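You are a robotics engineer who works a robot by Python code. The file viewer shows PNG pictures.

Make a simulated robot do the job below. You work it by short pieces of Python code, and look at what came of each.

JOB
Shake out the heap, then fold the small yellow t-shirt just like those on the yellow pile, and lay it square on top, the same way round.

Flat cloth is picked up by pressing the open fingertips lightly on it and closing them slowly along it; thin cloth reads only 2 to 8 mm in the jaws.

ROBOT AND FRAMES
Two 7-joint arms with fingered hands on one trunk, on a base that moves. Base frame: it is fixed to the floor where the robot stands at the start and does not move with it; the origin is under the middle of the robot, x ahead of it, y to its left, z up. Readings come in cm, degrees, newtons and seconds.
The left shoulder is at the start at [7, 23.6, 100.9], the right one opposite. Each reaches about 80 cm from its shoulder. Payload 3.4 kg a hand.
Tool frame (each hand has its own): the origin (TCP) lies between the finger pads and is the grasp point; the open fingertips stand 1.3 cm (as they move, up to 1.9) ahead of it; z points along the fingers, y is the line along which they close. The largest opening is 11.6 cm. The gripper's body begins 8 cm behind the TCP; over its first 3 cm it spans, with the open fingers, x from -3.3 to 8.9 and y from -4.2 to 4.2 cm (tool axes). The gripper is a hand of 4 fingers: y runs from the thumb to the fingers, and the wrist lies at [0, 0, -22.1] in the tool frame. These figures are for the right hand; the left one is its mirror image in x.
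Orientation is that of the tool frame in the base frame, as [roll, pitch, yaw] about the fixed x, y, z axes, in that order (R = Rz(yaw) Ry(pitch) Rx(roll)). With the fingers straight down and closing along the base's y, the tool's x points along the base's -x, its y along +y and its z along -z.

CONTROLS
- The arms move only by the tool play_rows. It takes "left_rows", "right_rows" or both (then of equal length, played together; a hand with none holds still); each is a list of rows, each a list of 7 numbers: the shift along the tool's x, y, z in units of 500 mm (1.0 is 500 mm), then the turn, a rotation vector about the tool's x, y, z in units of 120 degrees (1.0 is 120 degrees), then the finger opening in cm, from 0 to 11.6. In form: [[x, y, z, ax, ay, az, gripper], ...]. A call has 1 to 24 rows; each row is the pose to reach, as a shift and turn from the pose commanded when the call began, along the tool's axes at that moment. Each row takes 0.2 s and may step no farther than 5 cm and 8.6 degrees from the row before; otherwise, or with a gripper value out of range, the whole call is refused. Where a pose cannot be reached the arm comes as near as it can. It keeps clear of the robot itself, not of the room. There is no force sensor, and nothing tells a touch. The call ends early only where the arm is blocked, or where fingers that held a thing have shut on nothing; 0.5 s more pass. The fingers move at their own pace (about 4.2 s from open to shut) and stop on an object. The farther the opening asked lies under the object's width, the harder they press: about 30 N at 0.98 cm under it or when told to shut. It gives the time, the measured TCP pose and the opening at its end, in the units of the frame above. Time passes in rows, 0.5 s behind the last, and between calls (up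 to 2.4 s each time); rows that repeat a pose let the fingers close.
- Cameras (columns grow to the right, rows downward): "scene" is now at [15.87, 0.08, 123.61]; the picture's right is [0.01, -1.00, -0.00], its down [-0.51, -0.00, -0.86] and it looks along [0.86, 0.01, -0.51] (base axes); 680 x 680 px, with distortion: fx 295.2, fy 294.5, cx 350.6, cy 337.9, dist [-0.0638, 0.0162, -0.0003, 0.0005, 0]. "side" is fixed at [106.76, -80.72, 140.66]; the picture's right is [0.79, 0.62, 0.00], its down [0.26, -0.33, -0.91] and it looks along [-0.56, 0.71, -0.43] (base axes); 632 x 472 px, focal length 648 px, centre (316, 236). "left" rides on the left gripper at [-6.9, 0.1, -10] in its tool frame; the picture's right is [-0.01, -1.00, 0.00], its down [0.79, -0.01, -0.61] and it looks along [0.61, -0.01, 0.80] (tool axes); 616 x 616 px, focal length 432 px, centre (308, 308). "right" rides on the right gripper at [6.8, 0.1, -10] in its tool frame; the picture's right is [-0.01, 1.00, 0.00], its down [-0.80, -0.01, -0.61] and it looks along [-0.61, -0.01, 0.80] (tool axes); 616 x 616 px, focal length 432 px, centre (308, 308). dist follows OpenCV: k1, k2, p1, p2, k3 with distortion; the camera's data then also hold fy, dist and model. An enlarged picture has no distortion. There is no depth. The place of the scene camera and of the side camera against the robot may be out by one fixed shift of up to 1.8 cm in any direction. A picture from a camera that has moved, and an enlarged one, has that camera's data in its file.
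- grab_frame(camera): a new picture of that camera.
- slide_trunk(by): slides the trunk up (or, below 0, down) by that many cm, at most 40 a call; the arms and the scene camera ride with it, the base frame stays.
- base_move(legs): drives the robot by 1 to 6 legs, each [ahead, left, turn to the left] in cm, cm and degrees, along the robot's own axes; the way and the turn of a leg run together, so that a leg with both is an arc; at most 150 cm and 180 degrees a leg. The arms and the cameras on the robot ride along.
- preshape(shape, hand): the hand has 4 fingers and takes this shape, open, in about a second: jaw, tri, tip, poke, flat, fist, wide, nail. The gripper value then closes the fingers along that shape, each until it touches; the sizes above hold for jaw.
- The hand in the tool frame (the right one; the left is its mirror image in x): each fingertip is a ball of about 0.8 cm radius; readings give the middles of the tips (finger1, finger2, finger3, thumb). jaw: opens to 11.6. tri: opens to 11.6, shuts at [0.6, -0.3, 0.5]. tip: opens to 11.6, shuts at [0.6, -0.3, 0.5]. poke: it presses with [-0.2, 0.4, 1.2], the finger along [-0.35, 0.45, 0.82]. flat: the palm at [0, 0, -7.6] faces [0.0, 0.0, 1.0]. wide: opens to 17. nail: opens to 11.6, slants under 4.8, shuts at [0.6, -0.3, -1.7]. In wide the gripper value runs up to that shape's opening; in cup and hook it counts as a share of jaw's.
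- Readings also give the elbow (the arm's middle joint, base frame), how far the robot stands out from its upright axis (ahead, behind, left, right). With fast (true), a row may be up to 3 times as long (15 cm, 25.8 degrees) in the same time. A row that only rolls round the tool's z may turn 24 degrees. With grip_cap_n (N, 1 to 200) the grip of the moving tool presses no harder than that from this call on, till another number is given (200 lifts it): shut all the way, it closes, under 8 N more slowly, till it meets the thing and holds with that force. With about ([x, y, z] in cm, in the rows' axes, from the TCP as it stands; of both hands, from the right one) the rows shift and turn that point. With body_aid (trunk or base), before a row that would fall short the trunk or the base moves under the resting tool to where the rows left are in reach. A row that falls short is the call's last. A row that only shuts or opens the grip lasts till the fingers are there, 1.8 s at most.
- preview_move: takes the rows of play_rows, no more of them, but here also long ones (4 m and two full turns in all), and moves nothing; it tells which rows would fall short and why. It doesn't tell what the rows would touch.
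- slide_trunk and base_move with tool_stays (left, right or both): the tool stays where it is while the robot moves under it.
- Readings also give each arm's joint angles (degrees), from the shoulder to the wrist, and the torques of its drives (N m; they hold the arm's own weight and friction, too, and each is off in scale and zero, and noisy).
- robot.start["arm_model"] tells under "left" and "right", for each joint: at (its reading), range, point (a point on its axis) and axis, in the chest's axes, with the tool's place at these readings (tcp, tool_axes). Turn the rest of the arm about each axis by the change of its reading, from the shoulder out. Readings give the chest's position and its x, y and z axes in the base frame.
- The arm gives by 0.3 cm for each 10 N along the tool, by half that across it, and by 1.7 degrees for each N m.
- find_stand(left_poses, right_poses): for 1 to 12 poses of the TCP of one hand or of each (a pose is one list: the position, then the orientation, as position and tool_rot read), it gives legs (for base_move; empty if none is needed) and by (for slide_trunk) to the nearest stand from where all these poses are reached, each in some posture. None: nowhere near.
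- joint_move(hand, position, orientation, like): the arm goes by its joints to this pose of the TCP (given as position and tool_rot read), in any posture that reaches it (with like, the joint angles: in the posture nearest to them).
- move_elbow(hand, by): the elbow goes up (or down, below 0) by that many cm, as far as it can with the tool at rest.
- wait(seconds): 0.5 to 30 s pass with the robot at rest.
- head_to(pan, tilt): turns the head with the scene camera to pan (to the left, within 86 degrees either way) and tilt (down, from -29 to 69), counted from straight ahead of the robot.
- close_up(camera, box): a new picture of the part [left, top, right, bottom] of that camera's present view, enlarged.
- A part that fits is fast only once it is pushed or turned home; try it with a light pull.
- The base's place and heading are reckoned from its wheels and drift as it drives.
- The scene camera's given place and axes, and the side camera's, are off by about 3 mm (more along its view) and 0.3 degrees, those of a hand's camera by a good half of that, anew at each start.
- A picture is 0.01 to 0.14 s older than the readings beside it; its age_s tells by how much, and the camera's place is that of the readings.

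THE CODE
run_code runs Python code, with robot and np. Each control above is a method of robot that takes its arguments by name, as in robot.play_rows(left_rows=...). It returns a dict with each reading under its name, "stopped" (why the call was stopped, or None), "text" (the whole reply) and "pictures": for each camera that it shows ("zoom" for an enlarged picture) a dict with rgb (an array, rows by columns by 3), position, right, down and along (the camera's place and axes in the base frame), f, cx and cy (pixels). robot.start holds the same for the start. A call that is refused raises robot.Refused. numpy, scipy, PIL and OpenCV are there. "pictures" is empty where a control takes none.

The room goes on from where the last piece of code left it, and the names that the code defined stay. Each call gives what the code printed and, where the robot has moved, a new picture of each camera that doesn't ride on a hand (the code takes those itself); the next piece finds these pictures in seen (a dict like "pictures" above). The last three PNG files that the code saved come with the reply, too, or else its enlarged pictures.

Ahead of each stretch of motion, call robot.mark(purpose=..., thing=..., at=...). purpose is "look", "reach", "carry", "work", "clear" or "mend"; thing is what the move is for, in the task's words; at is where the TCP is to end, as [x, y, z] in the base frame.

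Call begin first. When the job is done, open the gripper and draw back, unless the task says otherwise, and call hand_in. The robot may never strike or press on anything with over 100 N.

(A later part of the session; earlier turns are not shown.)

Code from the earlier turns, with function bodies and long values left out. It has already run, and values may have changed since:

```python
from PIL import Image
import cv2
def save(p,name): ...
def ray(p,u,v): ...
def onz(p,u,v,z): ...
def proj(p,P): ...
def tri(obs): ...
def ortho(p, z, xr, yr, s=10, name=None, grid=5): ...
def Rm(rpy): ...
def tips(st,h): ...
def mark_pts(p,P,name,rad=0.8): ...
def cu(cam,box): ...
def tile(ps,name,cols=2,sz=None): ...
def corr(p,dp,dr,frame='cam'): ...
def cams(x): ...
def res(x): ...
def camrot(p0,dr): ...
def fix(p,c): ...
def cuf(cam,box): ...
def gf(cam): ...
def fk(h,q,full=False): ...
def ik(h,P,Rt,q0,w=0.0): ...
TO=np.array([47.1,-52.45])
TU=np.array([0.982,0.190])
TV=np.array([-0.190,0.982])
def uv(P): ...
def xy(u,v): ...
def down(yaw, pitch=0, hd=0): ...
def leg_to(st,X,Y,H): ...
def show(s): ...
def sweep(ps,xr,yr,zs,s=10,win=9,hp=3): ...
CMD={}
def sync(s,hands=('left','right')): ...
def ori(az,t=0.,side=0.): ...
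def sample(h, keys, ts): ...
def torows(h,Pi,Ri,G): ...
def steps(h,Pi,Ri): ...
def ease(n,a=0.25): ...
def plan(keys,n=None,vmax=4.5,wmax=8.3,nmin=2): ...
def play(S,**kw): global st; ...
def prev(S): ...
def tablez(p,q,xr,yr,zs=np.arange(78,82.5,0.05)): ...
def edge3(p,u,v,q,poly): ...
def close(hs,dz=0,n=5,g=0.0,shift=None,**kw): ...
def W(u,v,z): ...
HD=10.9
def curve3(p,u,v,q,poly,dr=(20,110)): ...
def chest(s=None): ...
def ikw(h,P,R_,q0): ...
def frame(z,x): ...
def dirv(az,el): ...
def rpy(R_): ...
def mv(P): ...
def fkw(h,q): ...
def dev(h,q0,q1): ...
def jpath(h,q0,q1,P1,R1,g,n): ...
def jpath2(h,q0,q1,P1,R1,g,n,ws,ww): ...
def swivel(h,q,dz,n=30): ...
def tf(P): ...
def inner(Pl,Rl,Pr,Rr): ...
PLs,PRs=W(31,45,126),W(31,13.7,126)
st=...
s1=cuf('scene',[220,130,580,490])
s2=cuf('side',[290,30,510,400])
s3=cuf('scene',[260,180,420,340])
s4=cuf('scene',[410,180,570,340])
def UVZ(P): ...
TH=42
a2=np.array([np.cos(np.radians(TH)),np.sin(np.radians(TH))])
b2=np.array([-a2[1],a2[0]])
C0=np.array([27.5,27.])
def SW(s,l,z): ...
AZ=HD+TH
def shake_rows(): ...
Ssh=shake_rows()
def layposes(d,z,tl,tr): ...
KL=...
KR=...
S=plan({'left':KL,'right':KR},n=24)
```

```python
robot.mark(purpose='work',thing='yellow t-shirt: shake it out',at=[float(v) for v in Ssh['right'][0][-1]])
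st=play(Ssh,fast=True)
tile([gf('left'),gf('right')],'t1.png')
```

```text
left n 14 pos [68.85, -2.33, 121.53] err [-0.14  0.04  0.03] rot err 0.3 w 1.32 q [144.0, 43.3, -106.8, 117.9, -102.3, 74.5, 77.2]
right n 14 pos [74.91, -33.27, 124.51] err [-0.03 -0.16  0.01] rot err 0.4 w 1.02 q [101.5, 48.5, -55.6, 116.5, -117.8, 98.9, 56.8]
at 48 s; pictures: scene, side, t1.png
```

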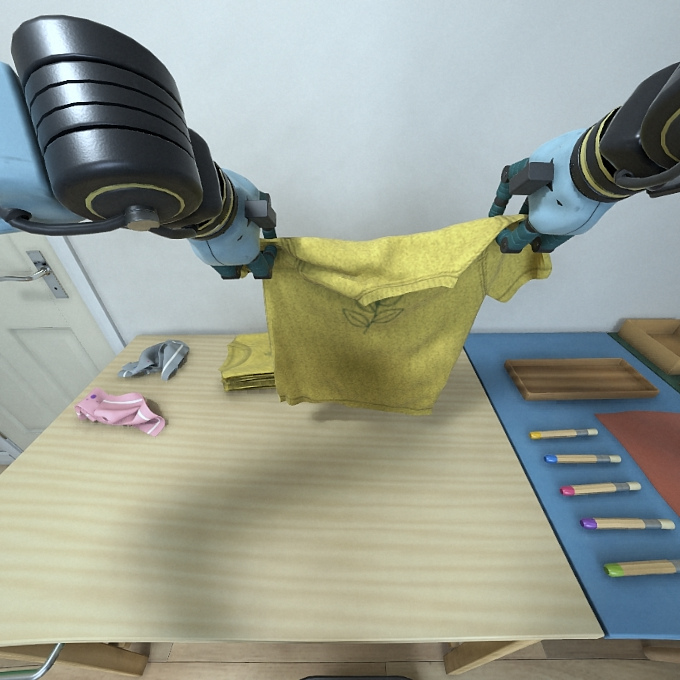

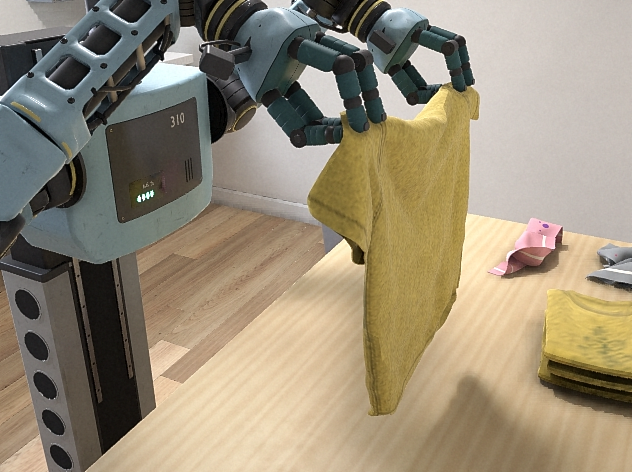

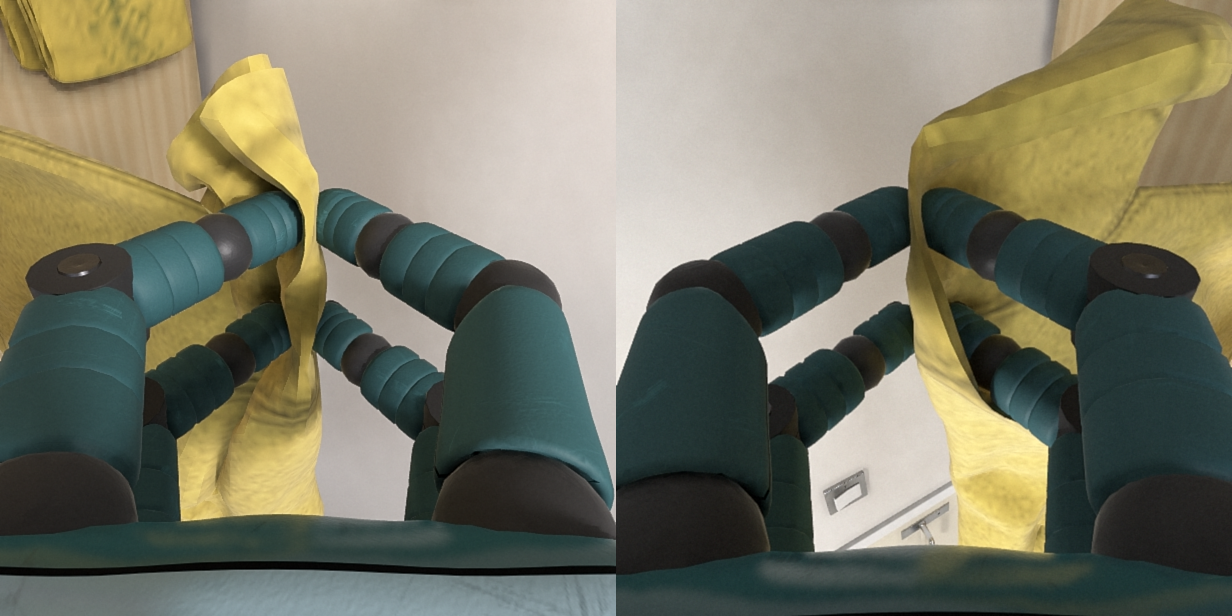

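```python
s1=cuf('scene',[220,150,580,510]);s2=cuf('side',[290,60,510,430]);tile([s1,s2],'t1.png')
```

```text
at 49 s; pictures: t1.png
```

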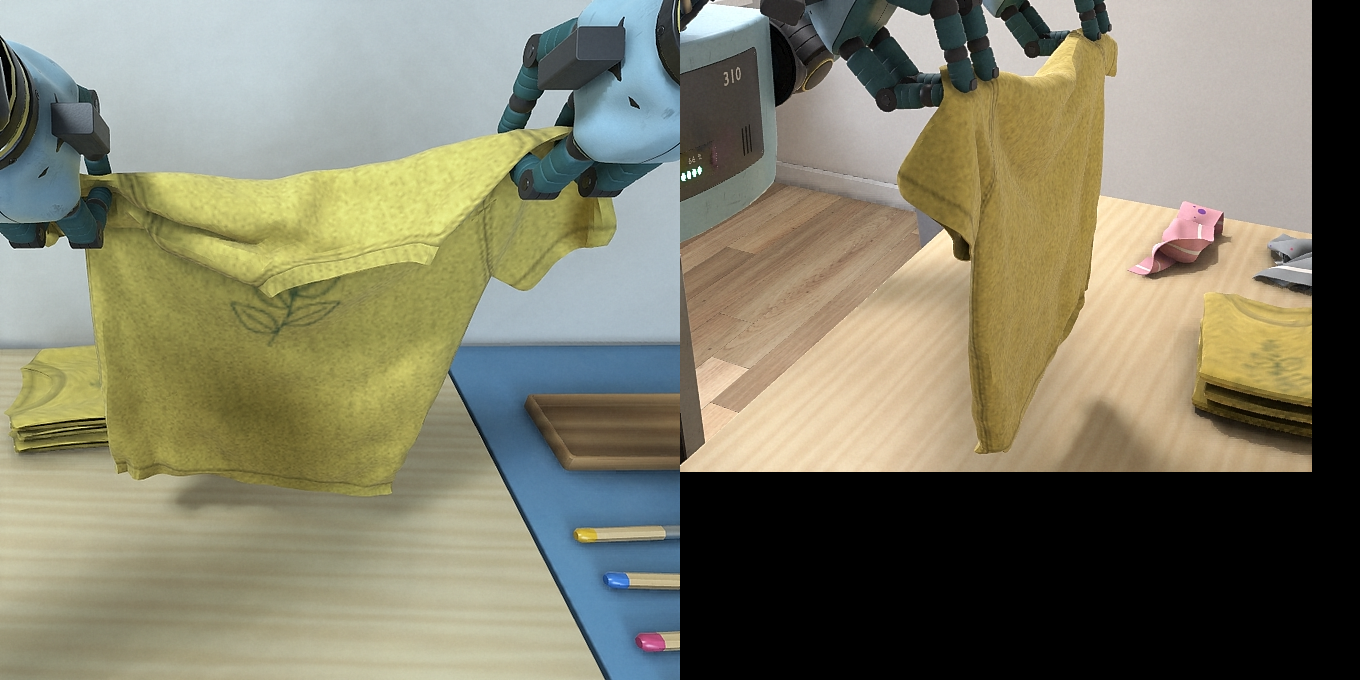

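```python
for nm,ob in [('hem R',[(s1,391,494),(s2,296,452)]),('hem L',[(s1,118,472),(s2,409,292)]),('armpit R',[(s1,491,276),(s2,294,228)])]:
    X,e=tri(ob);print(nm,UVZ(X),e)
print(UVZ(CMD['left'][0]),UVZ(CMD['right'][0]))
```

```text
hem R [30.8 17.7 88.7] [0.02, 0.02]
hem L [32.5 46.7 90.9] [0.4, 0.4]
armpit R [ 31.9  13.3 113.7] [0.2, 0.2]
[ 31.   45.  121.5] [ 31.   13.7 124.5]
at 49 s; pictures: none, as the robot has not moved
```

```python
LL,LR=15.9,-15.0
KL=[(0.30,SW(20.5,LL,113),ori(AZ,58),0),(0.42,SW(16,LL,105.5),ori(AZ,56),0),(0.58,SW(8,LL,98.5),ori(AZ,50),0),(0.76,SW(0,LL,93),ori(AZ,42),0),(1,SW(-9,LL,89.5),ori(AZ,32),0)]
KR=[(0.30,SW(20.5,LR,119),ori(AZ,58),0),(0.42,SW(15,LR,111.3),ori(AZ,57),0),(0.58,SW(5.5,LR,103.8),ori(AZ,54),0),(0.76,SW(-4,LR,97),ori(AZ,50),0),(1,SW(-14.8,LR,90.5),ori(AZ,42),0)]
ts=np.concatenate([0.30*ease(11,0.3),0.30+0.70*ease(17,0.2)])
S={'left':sample('left',KL,ts),'right':sample('right',KR,ts)}
print([steps(h,*S[h][:2]) for h in S]);print([round(inner(a_,b_,c_,d_),1) for a_,b_,c_,d_ in zip(*S['left'][:2],*S['right'][:2])])
Sa={h:tuple(k[:11] for k in S[h]) for h in S};Sb={h:tuple(k[11:] for k in S[h]) for h in S}
r=prev(S)
if r['text'].startswith('every'):
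    robot.mark(purpose='carry',thing='yellow t-shirt: lay it flat on the table',at=[float(v) for v in SW(-16.3,LR,82.5)])
    st=play(Sa)
```

```text
[(np.float64(4.052570815526575), np.float64(5.454545454545457)), (np.float64(5.311455969716097), np.float64(5.454545454545457))]
[np.float64(27.4), np.float64(26.7), np.float64(26.0), np.float64(25.8), np.float64(26.0), np.float64(26.5), np.float64(27.0), np.float64(27.4), np.float64(27.6), np.float64(27.7), np.float64(27.8), np.float64(27.8), np.float64(27.8), np.float64(27.8), np.float64(27.7), np.float64(27.7), np.float64(27.7), np.float64(27.7), np.float64(27.7), np.float64(27.7), np.float64(27.7), np.float64(27.7), np.float64(27.7), np.float64(27.7), np.float64(27.7), np.float64(27.7), np.float64(27.7), np.float64(27.7)]
28 every row is in reach
left fingertips at the last pose, as now bent (base frame): [[49.0, -17.5, 89.2], [51.9, -19.9, 88.9], [52.8, -18.8, 89.8], [49.8, -16.4, 89.9]]
right fingertips at the last pose, as now bent (base frame): [[73.5, -42.9, 90.1], [70.3, -40.7, 89.9], [71.0, -39.8, 90.8], [74.0, -42.1, 90.9]]
Traceback (most recent call last):
  File "code57", line 12, in <module>
    st=play(Sa)
  File "code16", line 43, in play
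    st=robot.play_rows(**{h+'_rows':torows(h,S[h][0][i:j],S[h][1][i:j],S[h][2][i:j]) for h in S},**kw)
Refused: row 4 steps farther than a row can; nothing moved
at 49 s; pictures: scene, side
```

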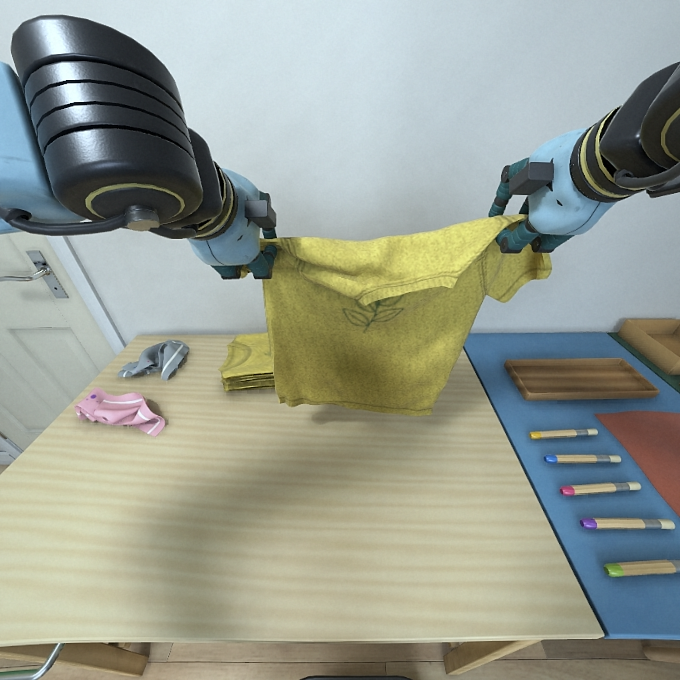

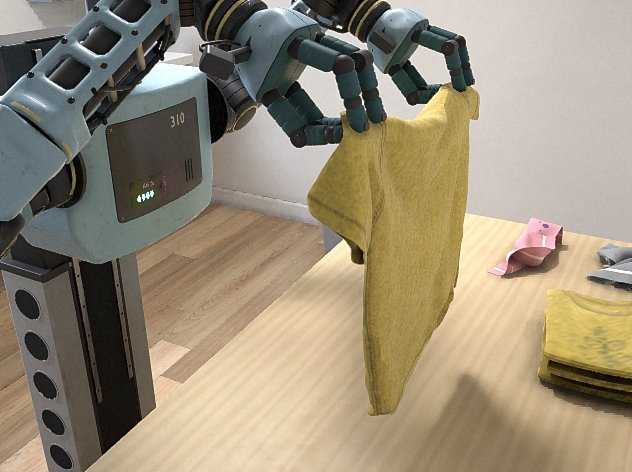

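```python
Sa=plan({'left':[(1,)+KL[0][1:]],'right':[(1,)+KR[0][1:]]},n=13);print([steps(h,*Sa[h][:2]) for h in Sa])
robot.mark(purpose='carry',thing='yellow t-shirt: lay it flat on the table',at=[float(v) for v in SW(-16.3,LR,82.5)])
st=play(Sa)
```

```text
[(np.float64(1.1704134306049643), np.float64(4.307692307692323)), (np.float64(2.820810985573176), np.float64(4.307692307692323))]
left n 13 pos [68.48, 5.33, 113.06] err [-0.16  0.09  0.06] rot err 0.2 w 1.32 q [137.7, 28.4, -118.5, 111.1, -105.8, 98.0, 112.6]
right n 13 pos [93.39, -13.56, 119.12] err [ 0.09 -0.17  0.12] rot err 0.4 w 1.02 q [97.2, 8.7, -55.4, 39.6, -100.2, 61.0, -15.3]
at 53 s; pictures: scene, side
```

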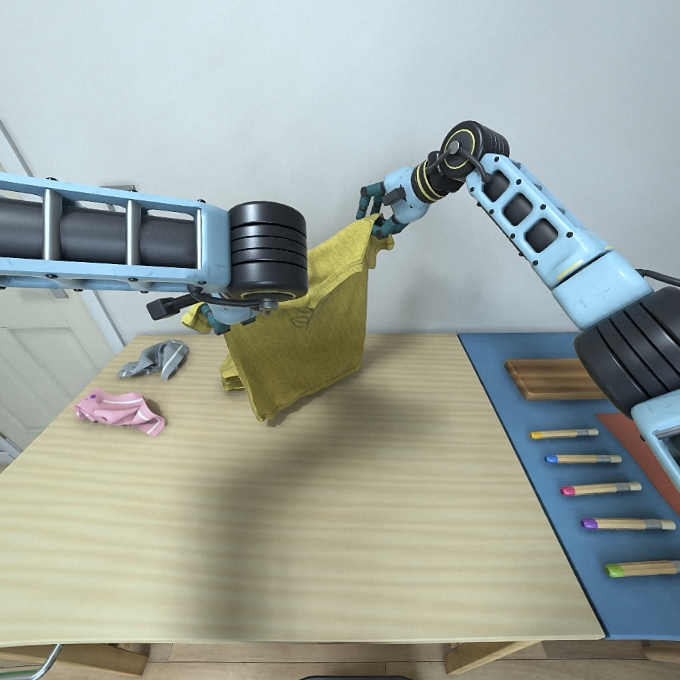

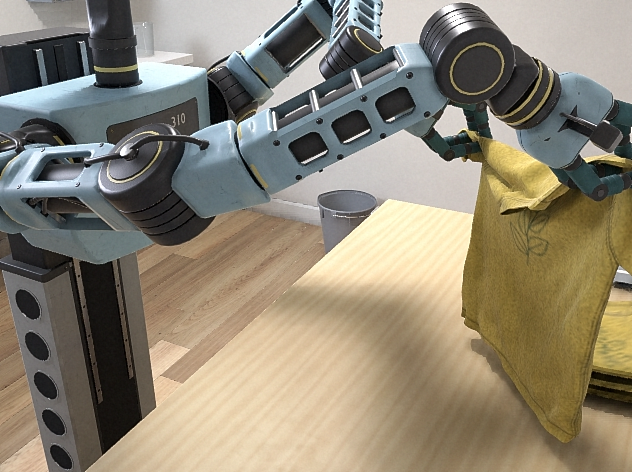

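```python
st=play(Sb)
st=robot.head_to(pan=0,tilt=55)
tile([gf('left'),gf('right')],'t1.png')
```

```text
left n 17 pos [50.75, -18.32, 89.56] err [-0.11 -0.01  0.06] rot err 0.2 w 1.29 q [108.6, -4.9, -107.3, 117.7, -91.6, 95.6, 161.9]
right n 17 pos [72.12, -41.59, 90.46] err [ 0.09 -0.02 -0.04] rot err 0.5 w 1.02 q [46.2, 88.3, -57.2, 122.8, -89.4, 39.6, -11.2]
at 60 s; pictures: scene, side, t1.png
```

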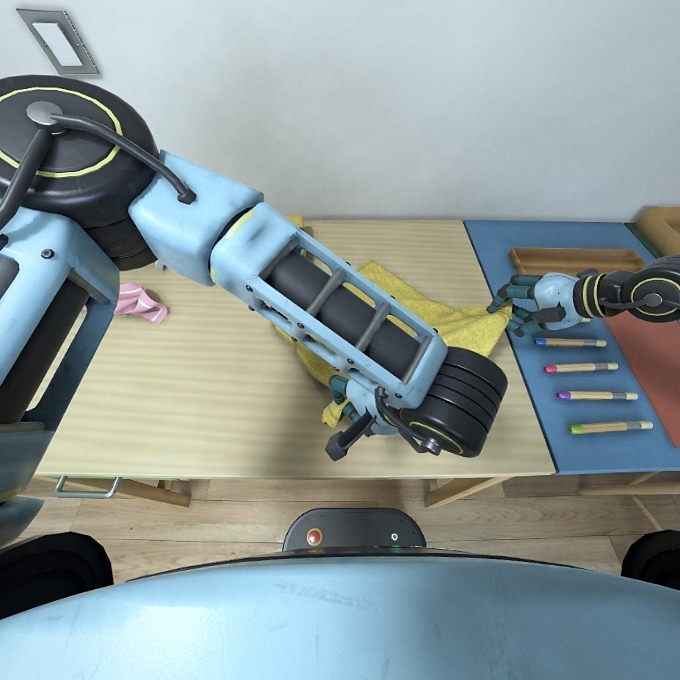

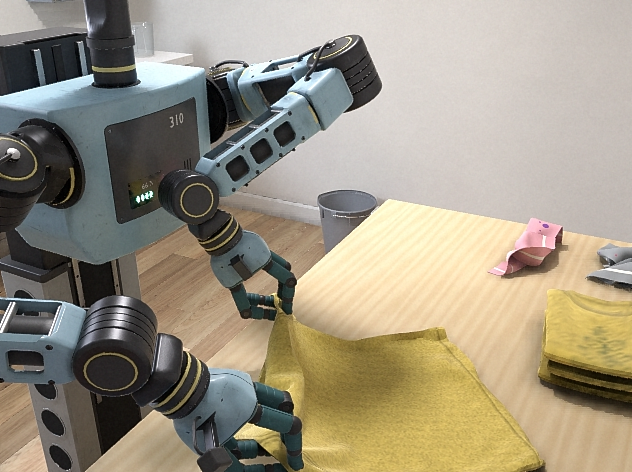

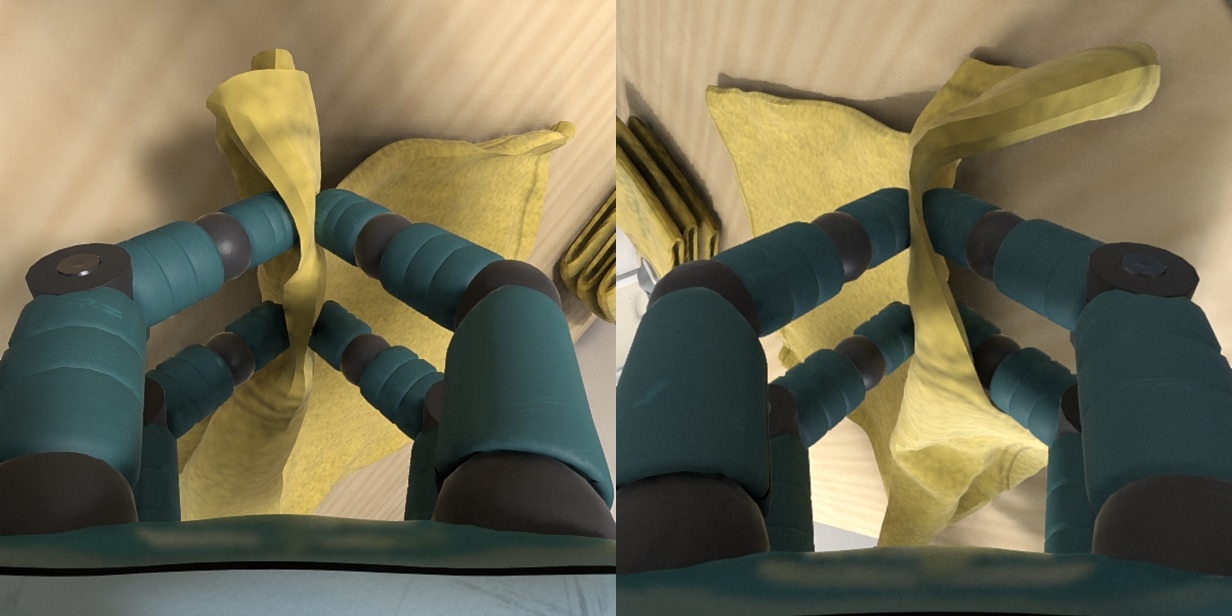

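```python
z1=cuf('side',[200,280,400,472]);z2=cuf('right',[230,330,480,580]);z3=cuf('left',[130,330,380,580]);z4=cuf('scene',[300,280,540,470])
tile([z1,z4],'t1.png');tile([z2,z3],'t2.png')
def SL(P): 
    d=uv(P)-C0;return np.array([d@a2,d@b2,P[2]]).round(1)
Df=fix(seen['side'],'side') if False else gf('side')
print([SL(onz(Df,*p,80.4)) for p in [(444,329),(545,468)]])
```

```text
[array([18.5, 16.7, 80.4]), array([ 17.4, -14.9,  80.4])]
at 60 s; pictures: t1.png, t2.png
```

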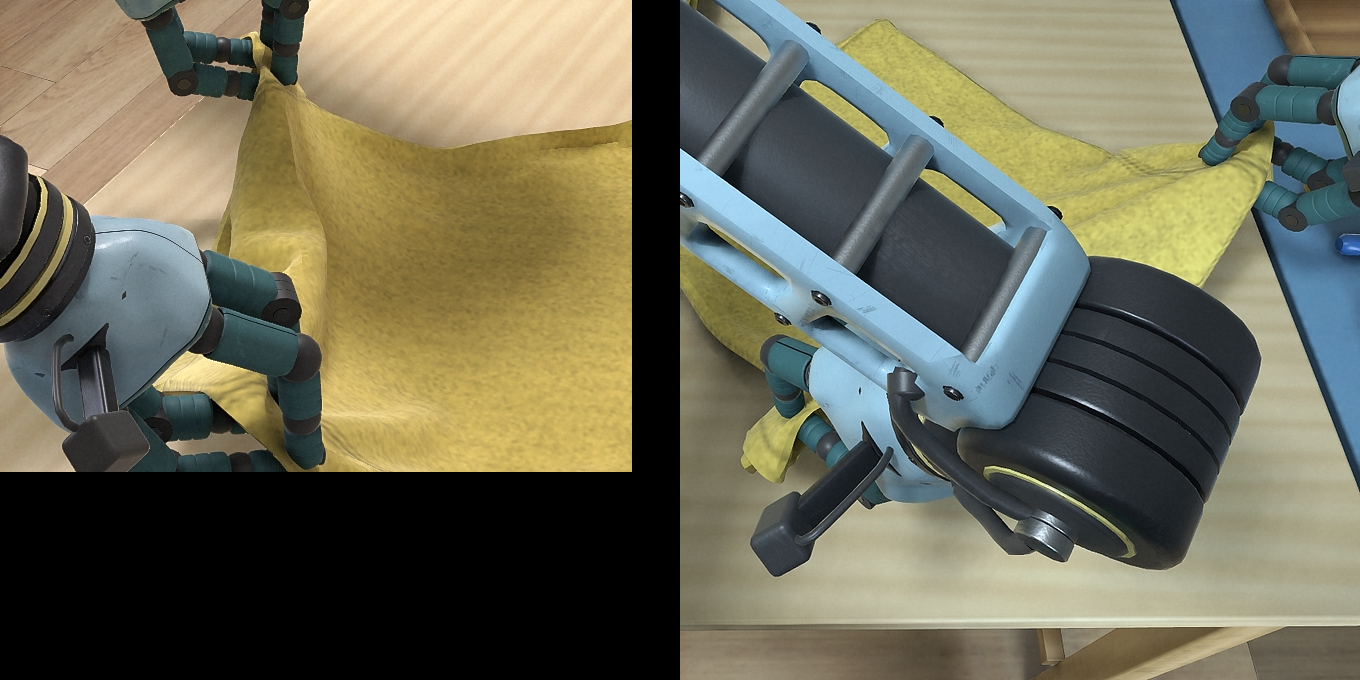

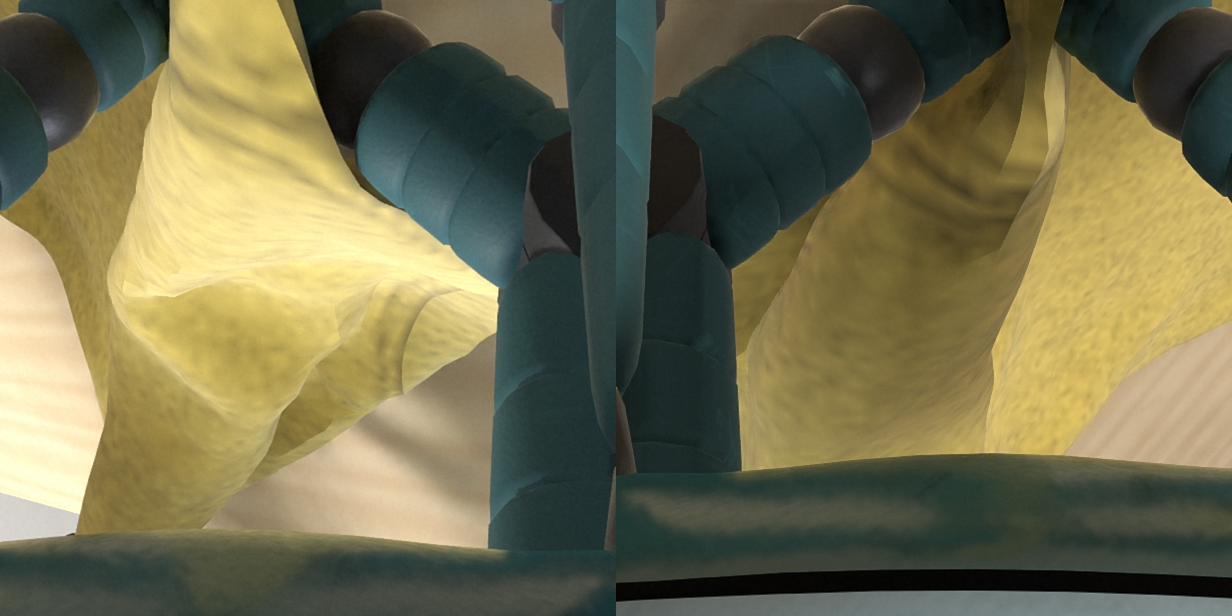

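```python
rr=gf('right');ll=gf('left')
X,e=tri([(z1,217,250),(z2,403,395)]);print('collar L?',SL(X),e)
for uvp in [(403,395),(495,330),(250,480)]:
    o,d=ray(z2,*uvp);print(uvp,[SL(o+d*t) for t in (22,26,30,34)])
for uvp in [(217,250),(230,205),(160,385)]:
    print(uvp,[SL(onz(z1,*uvp,z)) for z in (81,83,85,87,89)])
print('collar R',[SL(onz(z4,1200-680,287,z)) for z in (84,86,88,90)])
print('cuff',[SL(ray(rr,540,60)[0]+ray(rr,540,60)[1]*t) for t in (10,12,14,16)])
print(SL(CMD['left'][0]),SL(CMD['right'][0]))
```

```text
collar L? [-12.9  13.6  78.2] [0.13, 0.13]
(403, 395) [array([-16.9,  -3.1,  87.4]), array([-16.1,   0.3,  85.5]), array([-15.2,   3.7,  83.6]), array([-14.4,   7.1,  81.7])]
(495, 330) [array([-17.7,  -4. ,  85.7]), array([-17. ,  -0.8,  83.4]), array([-16.3,   2.5,  81.2]), array([-15.6,   5.7,  79. ])]
(250, 480) [array([-15.5,  -2.2,  90.2]), array([-14.4,   1.4,  88.8]), array([-13.3,   5. ,  87.4]), array([-12.2,   8.5,  86. ])]
(217, 250) [array([-13.6,  10.1,  81. ]), array([-13.9,   7.5,  83. ]), array([-14.3,   5. ,  85. ]), array([-14.7,   2.4,  87. ]), array([-15.1,  -0.2,  89. ])]
(230, 205) [array([-12. ,  14.2,  81. ]), array([-12.4,  11.5,  83. ]), array([-12.9,   8.8,  85. ]), array([-13.3,   6.1,  87. ]), array([-13.7,   3.4,  89. ])]
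(160, 385) [array([-18.5,  -0.3,  81. ]), array([-18.7,  -2.5,  83. ]), array([-18.9,  -4.7,  85. ]), array([-19.1,  -6.9,  87. ]), array([-19.3,  -9.1,  89. ])]
collar R [array([-18.3,  -9.6,  84. ]), array([-18.5,  -7.9,  86. ]), array([-18.6,  -6.3,  88. ]), array([-18.8,  -4.7,  90. ])]
cuff [array([-18.5, -20.7,  88.4]), array([-17.9, -20.5,  86.5]), array([-17.3, -20.3,  84.6]), array([-16.7, -20. ,  82.7])]
[-9.  15.9 89.5] [-14.8 -15.   90.5]
at 60 s; pictures: none, as the robot has not moved
```

```python
KL=[(0.25,SW(-8.8,LL,86.3),ori(AZ,32),0),(0.55,SW(-7,LL,82.9),ori(AZ,32),0),(1,SW(-11.8,LL+0.2,82.3),ori(AZ,26),0)]
KR=[(0.25,SW(-14.4,LR+0.5,87),ori(AZ,42),0),(0.55,SW(-13,LR+1,83.2),ori(AZ,42),0),(1,SW(-17.8,LR,82.6),ori(AZ,38),0)]
S=plan({'left':KL,'right':KR},n=11);r=prev(S)
if r['text'].startswith('every'):
    st=play(S)
    tile([gf('left'),gf('right')],'t1.png')
```

```text
11 every row is in reach
left fingertips at the last pose, as now bent (base frame): [[47.1, -19.7, 82.0], [50.0, -22.1, 81.8], [50.9, -20.9, 82.5], [48.0, -18.5, 82.6]]
right fingertips at the last pose, as now bent (base frame): [[71.6, -45.3, 82.2], [68.5, -43.1, 82.0], [69.2, -42.2, 82.8], [72.2, -44.5, 83.0]]
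left n 11 pos [48.91, -20.44, 82.32] err [-0.1  -0.01  0.02] rot err 0.2 w 1.29 q [99.8, -9.1, -114.3, 114.3, -98.5, 87.8, 165.9]
right n 11 pos [70.31, -43.91, 82.62] err [0.09 0.05 0.02] rot err 0.5 w 1.02 q [38.6, 87.7, -62.3, 119.7, -94.7, 32.9, -13.9]
at 63 s; pictures: scene, side, t1.png
```

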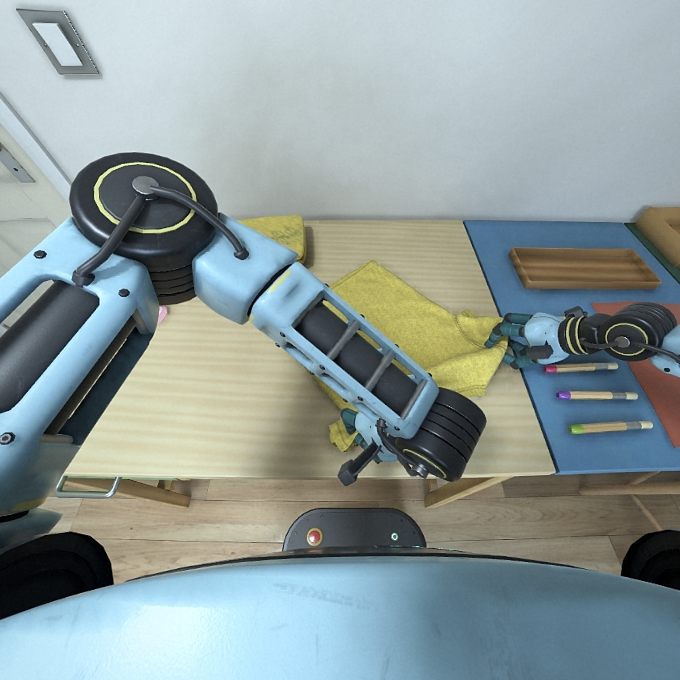

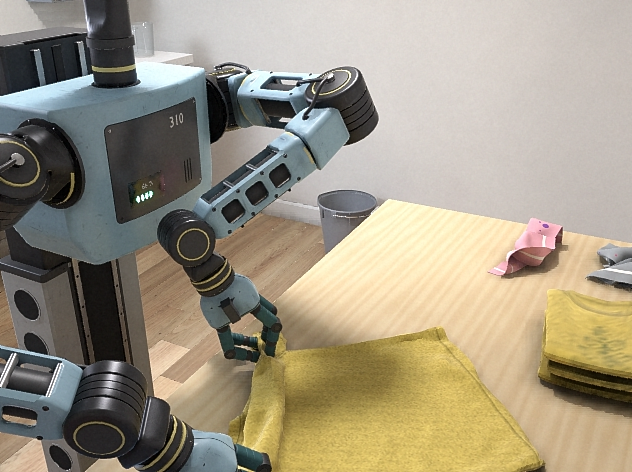

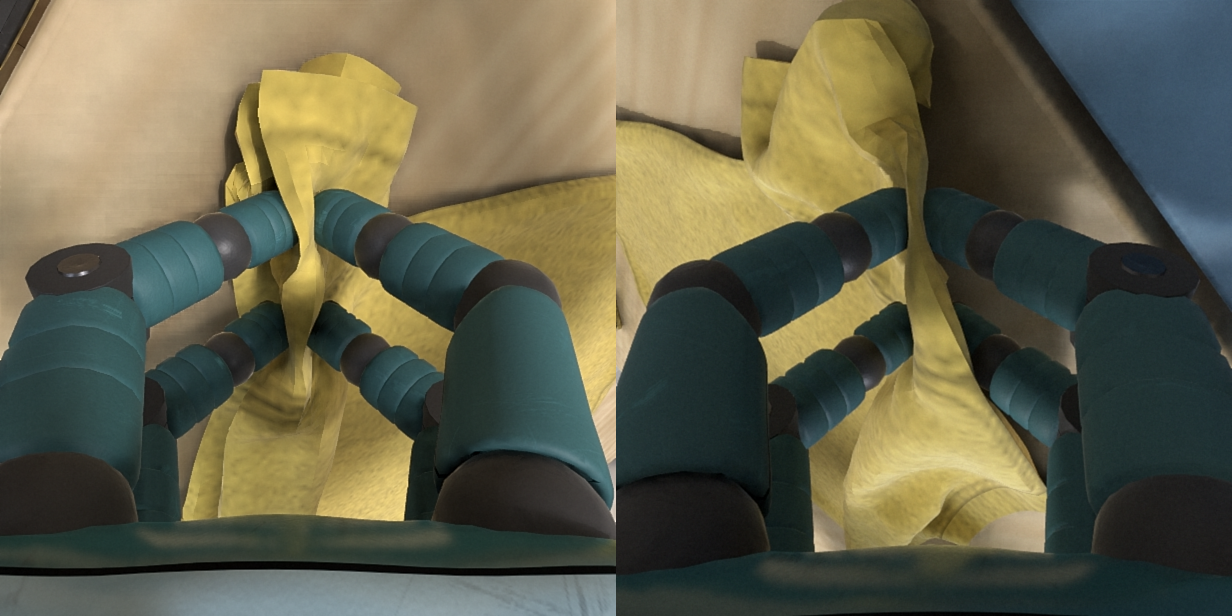

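```python
z1=cuf('side',[205,315,365,472]);z2=cuf('left',[170,30,470,330]);z3=cuf('left',[150,300,400,550]);z4=cuf('scene',[420,280,550,410])
tile([z1,z4],'t1.png');tile([z2,z3],'t2.png')
```

```text
at 63 s; pictures: t1.png, t2.png
```

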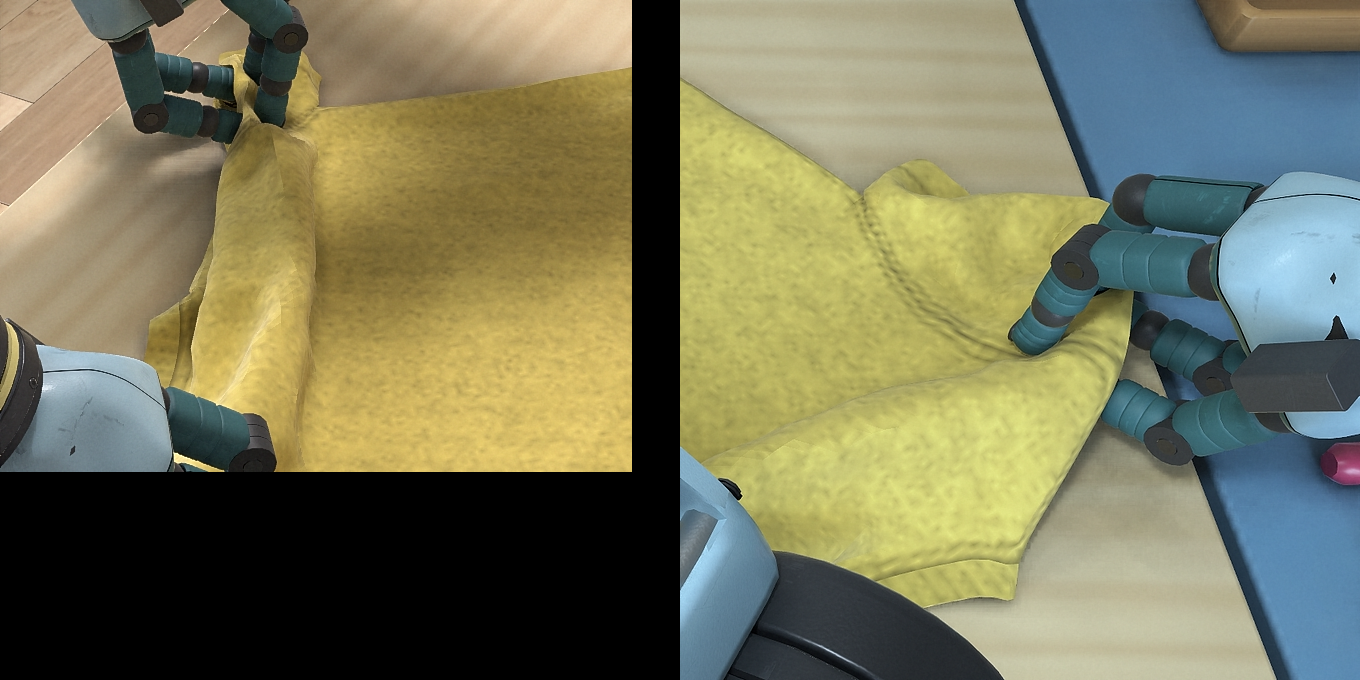

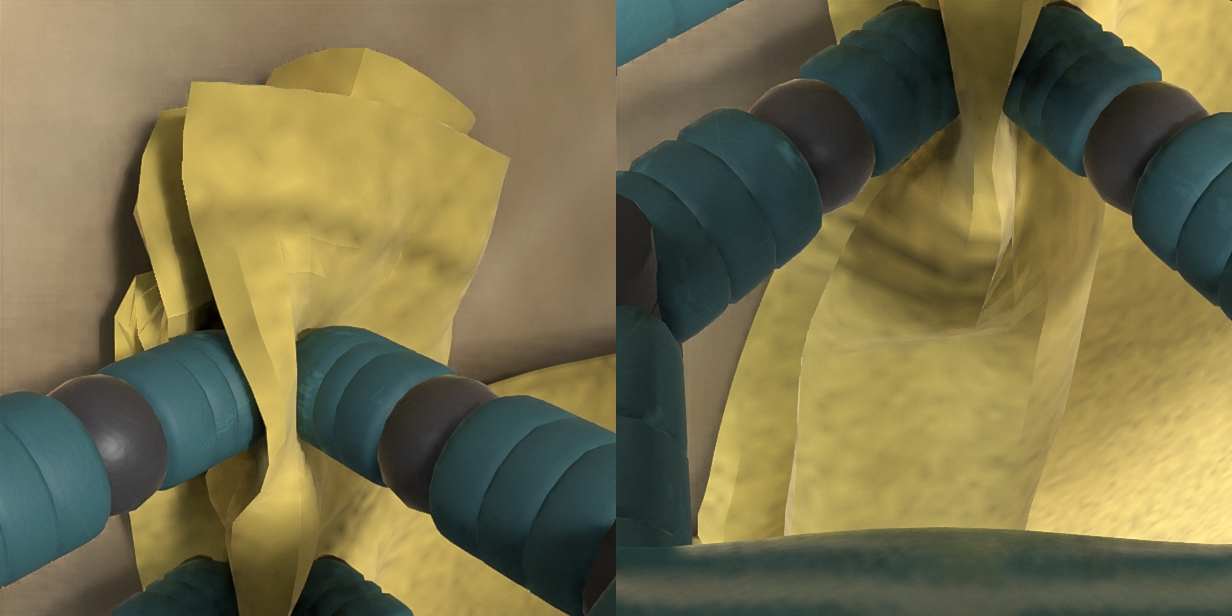

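```python
def tcp_from_near(Pn,R_,w): return Pn-(w/2+0.8)*R_[:,1]-0.45*R_[:,2]
n=12;Pl=[];Rl=[];Gl=[]
ss=np.interp(np.arange(1,n+1),[0,4,12],[-12.7,-13.3,-17.3]);zz=np.interp(np.arange(1,n+1),[0,4,12],[81.9,81.1,81.05])
for i in range(n):
    w=min(6.0,0.5*(i+1));R_=ori(AZ-3*(i+1)/n,26-4*(i+1)/n);Pl.append(tcp_from_near(SW(ss[i],LL+0.2+0.6*(i+1)/n,zz[i]),R_,w));Rl.append(R_);Gl.append(max(w,1.6))
KR=[(0.5,SW(-17.6,LR,83.1),ori(AZ,36),2.8),(0.75,SW(-19.6,LR,84.6),ori(AZ,34),2.8),(1,SW(-20.5,LR,89),ori(AZ,30),2.8)]
S={'left':(np.array(Pl),np.array(Rl),np.array(Gl)),'right':sample('right',KR,np.arange(1,n+1)/n)}
print([SL(p) for p in Pl]);r=prev(S)
if r['text'].startswith('every'):
    robot.mark(purpose='clear',thing='yellow t-shirt: let go and smooth the sleeve',at=[float(v) for v in Pl[-1]])
    st=play(S);print([SL(t) for t in tips(st,'left')])
    tile([gf('left'),gf('right')],'t1.png')
```

```text
[array([-12.1,  16.2,  82.6]), array([-12. ,  16.2,  82.5]), array([-11.9,  16.2,  82.4]), array([-11.8,  16.3,  82.3]), array([-12.1,  16.3,  82.3]), array([-12.4,  16.4,  82.4]), array([-12.6,  16.4,  82.5]), array([-12.9,  16.4,  82.6]), array([-13.2,  16.5,  82.7]), array([-13.4,  16.5,  82.7]), array([-13.7,  16.5,  82.8]), array([-13.9,  16.5,  82.9])]
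12 every row is in reach
left fingertips at the last pose, as now bent (base frame): [[45.5, -21.1, 82.6], [48.3, -23.6, 82.4], [49.3, -22.5, 83.0], [46.5, -19.9, 83.1]]
right fingertips at the last pose, as now bent (base frame): [[70.0, -47.5, 88.7], [66.8, -45.4, 88.4], [67.6, -44.4, 89.1], [70.6, -46.7, 89.3]]
left n 12 pos [47.26, -21.9, 83.05] err [-0.12 -0.01  0.16] rot err 0.5 w 6.11 q [99.6, -8.3, -111.4, 116.6, -97.7, 86.4, 164.0]
right n 12 pos [68.58, -46.14, 88.95] err [-0.02 -0.02 -0.05] rot err 0.4 w 2.81 q [44.4, 94.1, -55.0, 125.3, -87.7, 50.0, -12.1]
[array([-17.5,  18.7,  81.2]), array([-17.4,  15. ,  81.2]), array([-10.5,  14.5,  83.9]), array([-10.2,  18.3,  84.1])]
at 66 s; pictures: scene, side, t1.png
```

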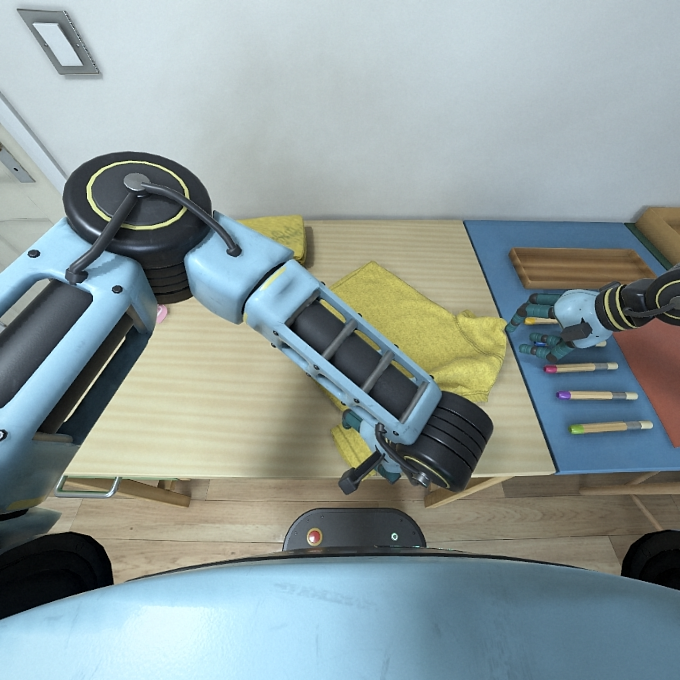

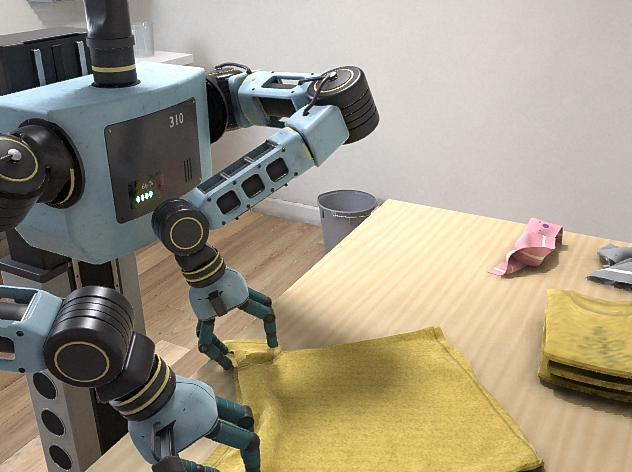

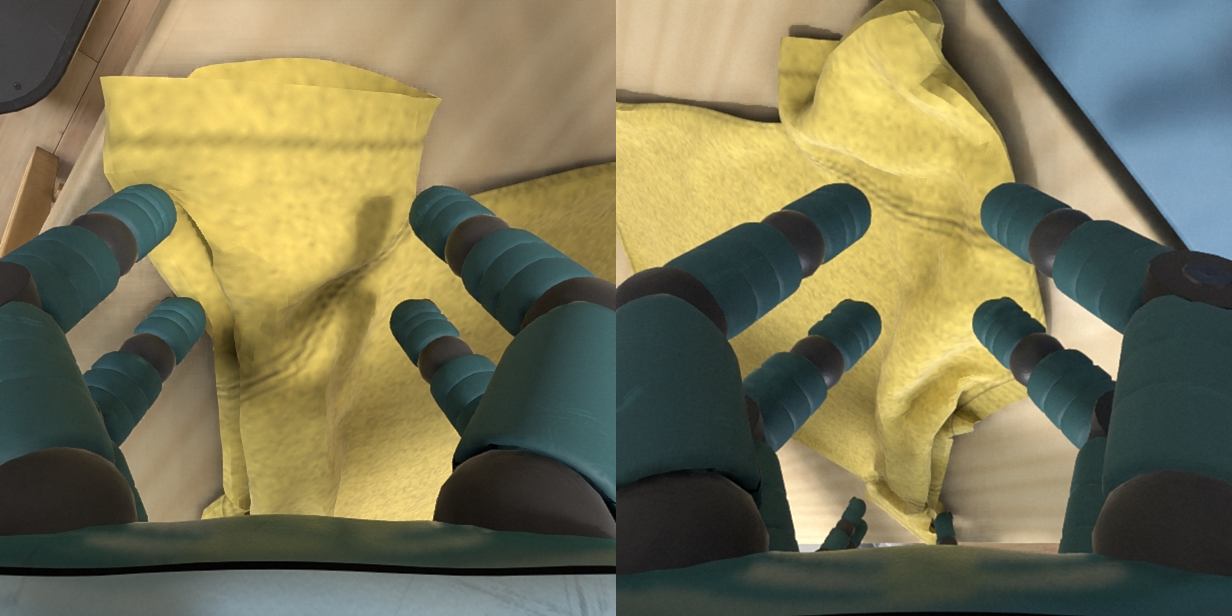

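```python
P0=CMD['left'][0]
KL=[(0.3,P0+[0,0,6],ori(AZ-5,18),5.0),(1,W(14,52,100),ori(HD+15,5),4.0)]
S=plan({'left':KL});r=prev(S)
robot.mark(purpose='clear',thing='yellow t-shirt',at=[float(v) for v in KL[-1][1]])
st=play(S)
def orthoS(p,z,sr,lr,s=14,grid=5):
    H=int((sr[1]-sr[0])*s);Wd=int((lr[1]-lr[0])*s)
    ss=sr[1]-np.arange(H)/s;ll=lr[1]-np.arange(Wd)/s
    SS,LLm=np.meshgrid(ss,ll,indexing='ij');U=C0[0]+SS*a2[0]+LLm*b2[0];V=C0[1]+SS*a2[1]+LLm*b2[1]
    P=np.stack([TO[0]+U*TU[0]+V*TV[0],TO[1]+U*TU[1]+V*TV[1],np.full(U.shape,z)],-1).reshape(-1,3)
    q=proj(p,P).astype(np.float32)
    im=cv2.remap(np.asarray(p['rgb']).astype(np.uint8),q[:,0].reshape(H,Wd),q[:,1].reshape(H,Wd),cv2.INTER_CUBIC)
    if grid:
        ov=im.copy()
        for x_ in np.arange(np.ceil(sr[0]/grid)*grid,sr[1],grid):
            r_=int(round((sr[1]-x_)*s));cv2.line(ov,(0,r_),(Wd,r_),(0,0,255),1)
        for y_ in np.arange(np.ceil(lr[0]/grid)*grid,lr[1],grid):
            c_=int(round((lr[1]-y_)*s));cv2.line(ov,(c_,0),(c_,H),(0,0,255),1)
        im=cv2.addWeighted(ov,0.22,im,0.78,0)
        for x_ in np.arange(np.ceil(sr[0]/grid)*grid,sr[1],grid): cv2.putText(im,'%d'%x_,(2,int(round((sr[1]-x_)*s))-2),0,0.45,(255,0,0),1)
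        for y_ in np.arange(np.ceil(lr[0]/grid)*grid,lr[1],grid): cv2.putText(im,'%d'%y_,(int(round((lr[1]-y_)*s))+2,12),0,0.45,(255,0,0),1)
    return im
v1=cuf('scene',[260,235,530,490]);save(v1,'z.png')
Image.fromarray(orthoS(v1,80.5,[-30,26],[-30,30],16)).save('o1.png')
```

```text
15 every row is in reach
left fingertips at the last pose, as now bent (base frame): [[46.5, 1.3, 99.2], [48.3, -2.1, 99.2], [55.0, 1.2, 99.9], [53.4, 4.7, 99.9]]
left n 15 pos [50.83, 1.33, 100.04] err [-0.14  0.06  0.04] rot err 0.3 w 3.89 q [108.8, 64.0, -89.2, 134.1, -76.6, 96.3, 86.0]
at 69 s; pictures: scene, side, z.png, o1.png
```

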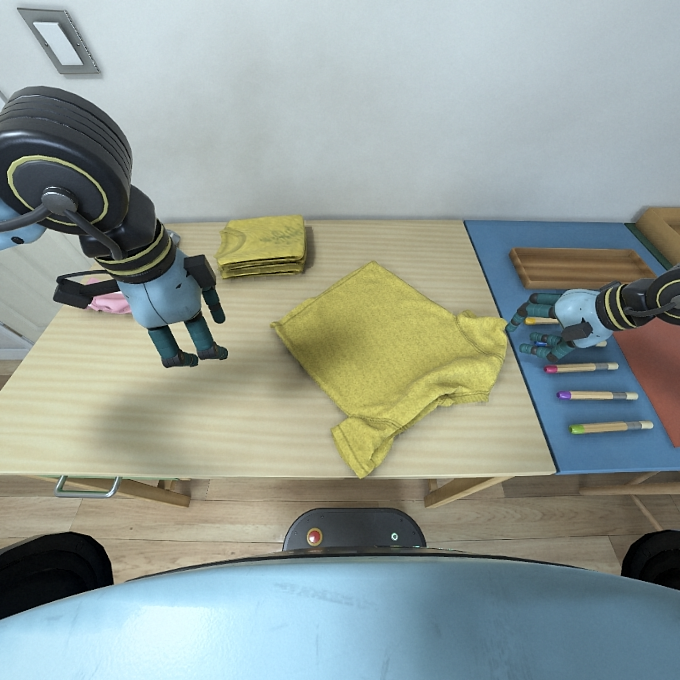

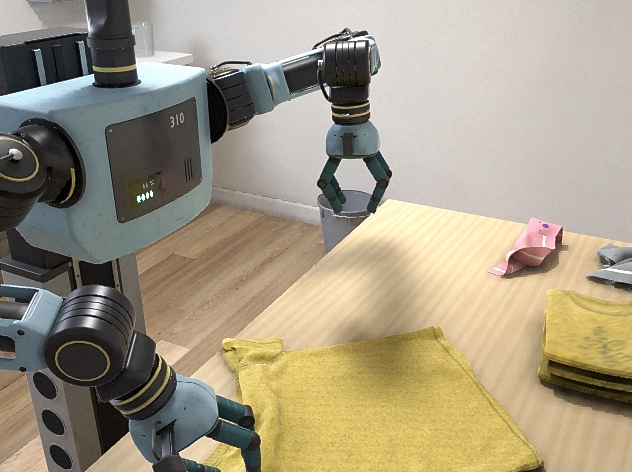

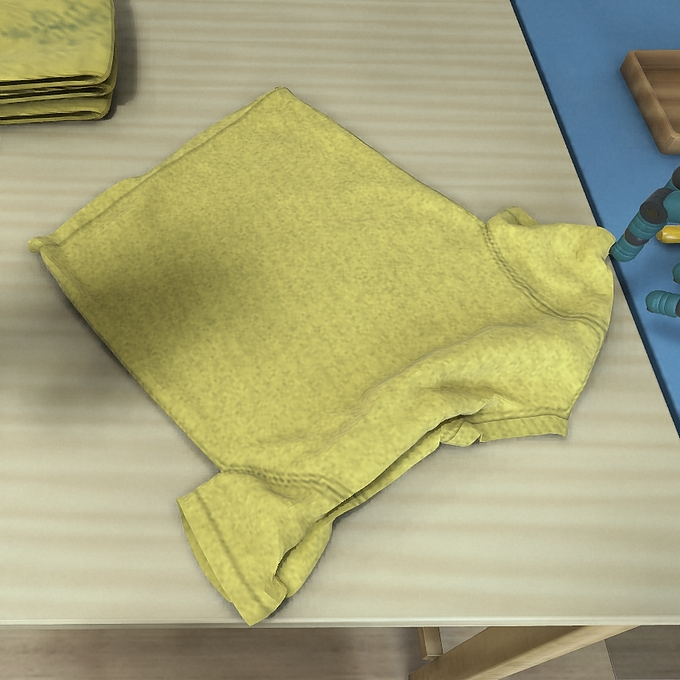

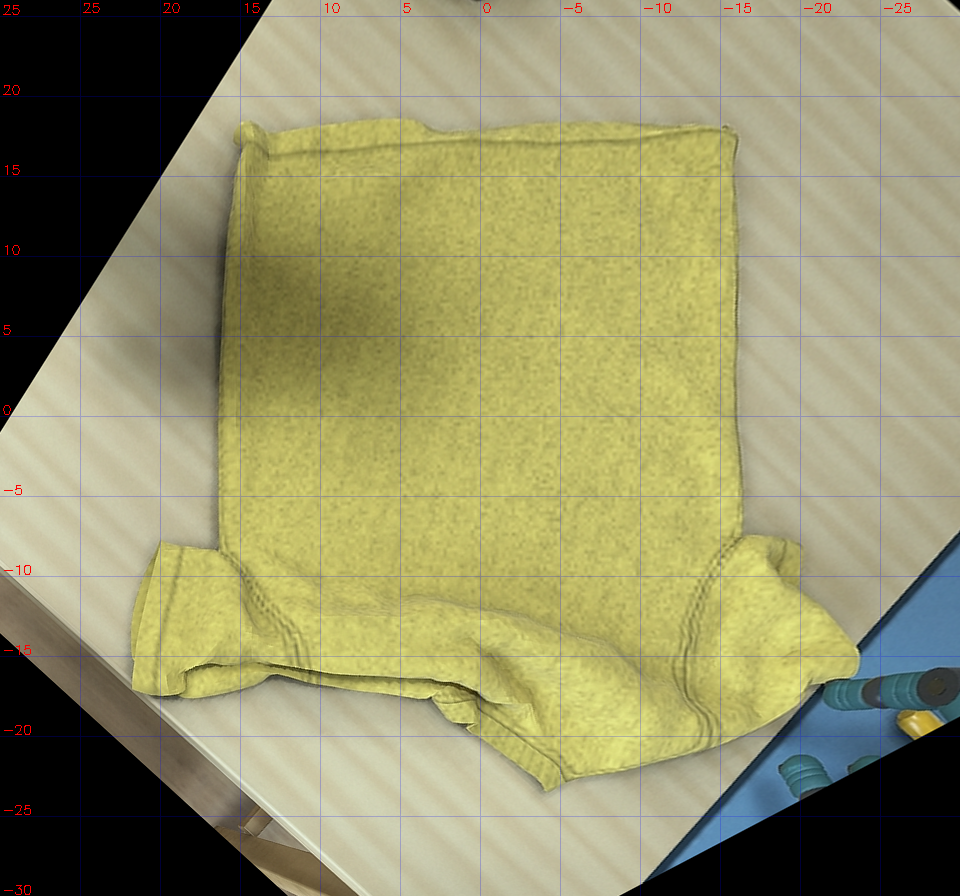

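```python
v2=cuf('scene',[325,370,445,490]);v3=cuf('scene',[405,295,520,410]);tile([v2,v3],'t1.png')
v4=cuf('right',[200,380,400,560]);v5=cuf('right',[130,0,380,250]);tile([v4,v5],'t2.png')
v6=cuf('side',[210,320,320,400]);v7=gf('left');tile([v6,v7],'t3.png')
```

```text
at 69 s; pictures: t1.png, t2.png, t3.png
```

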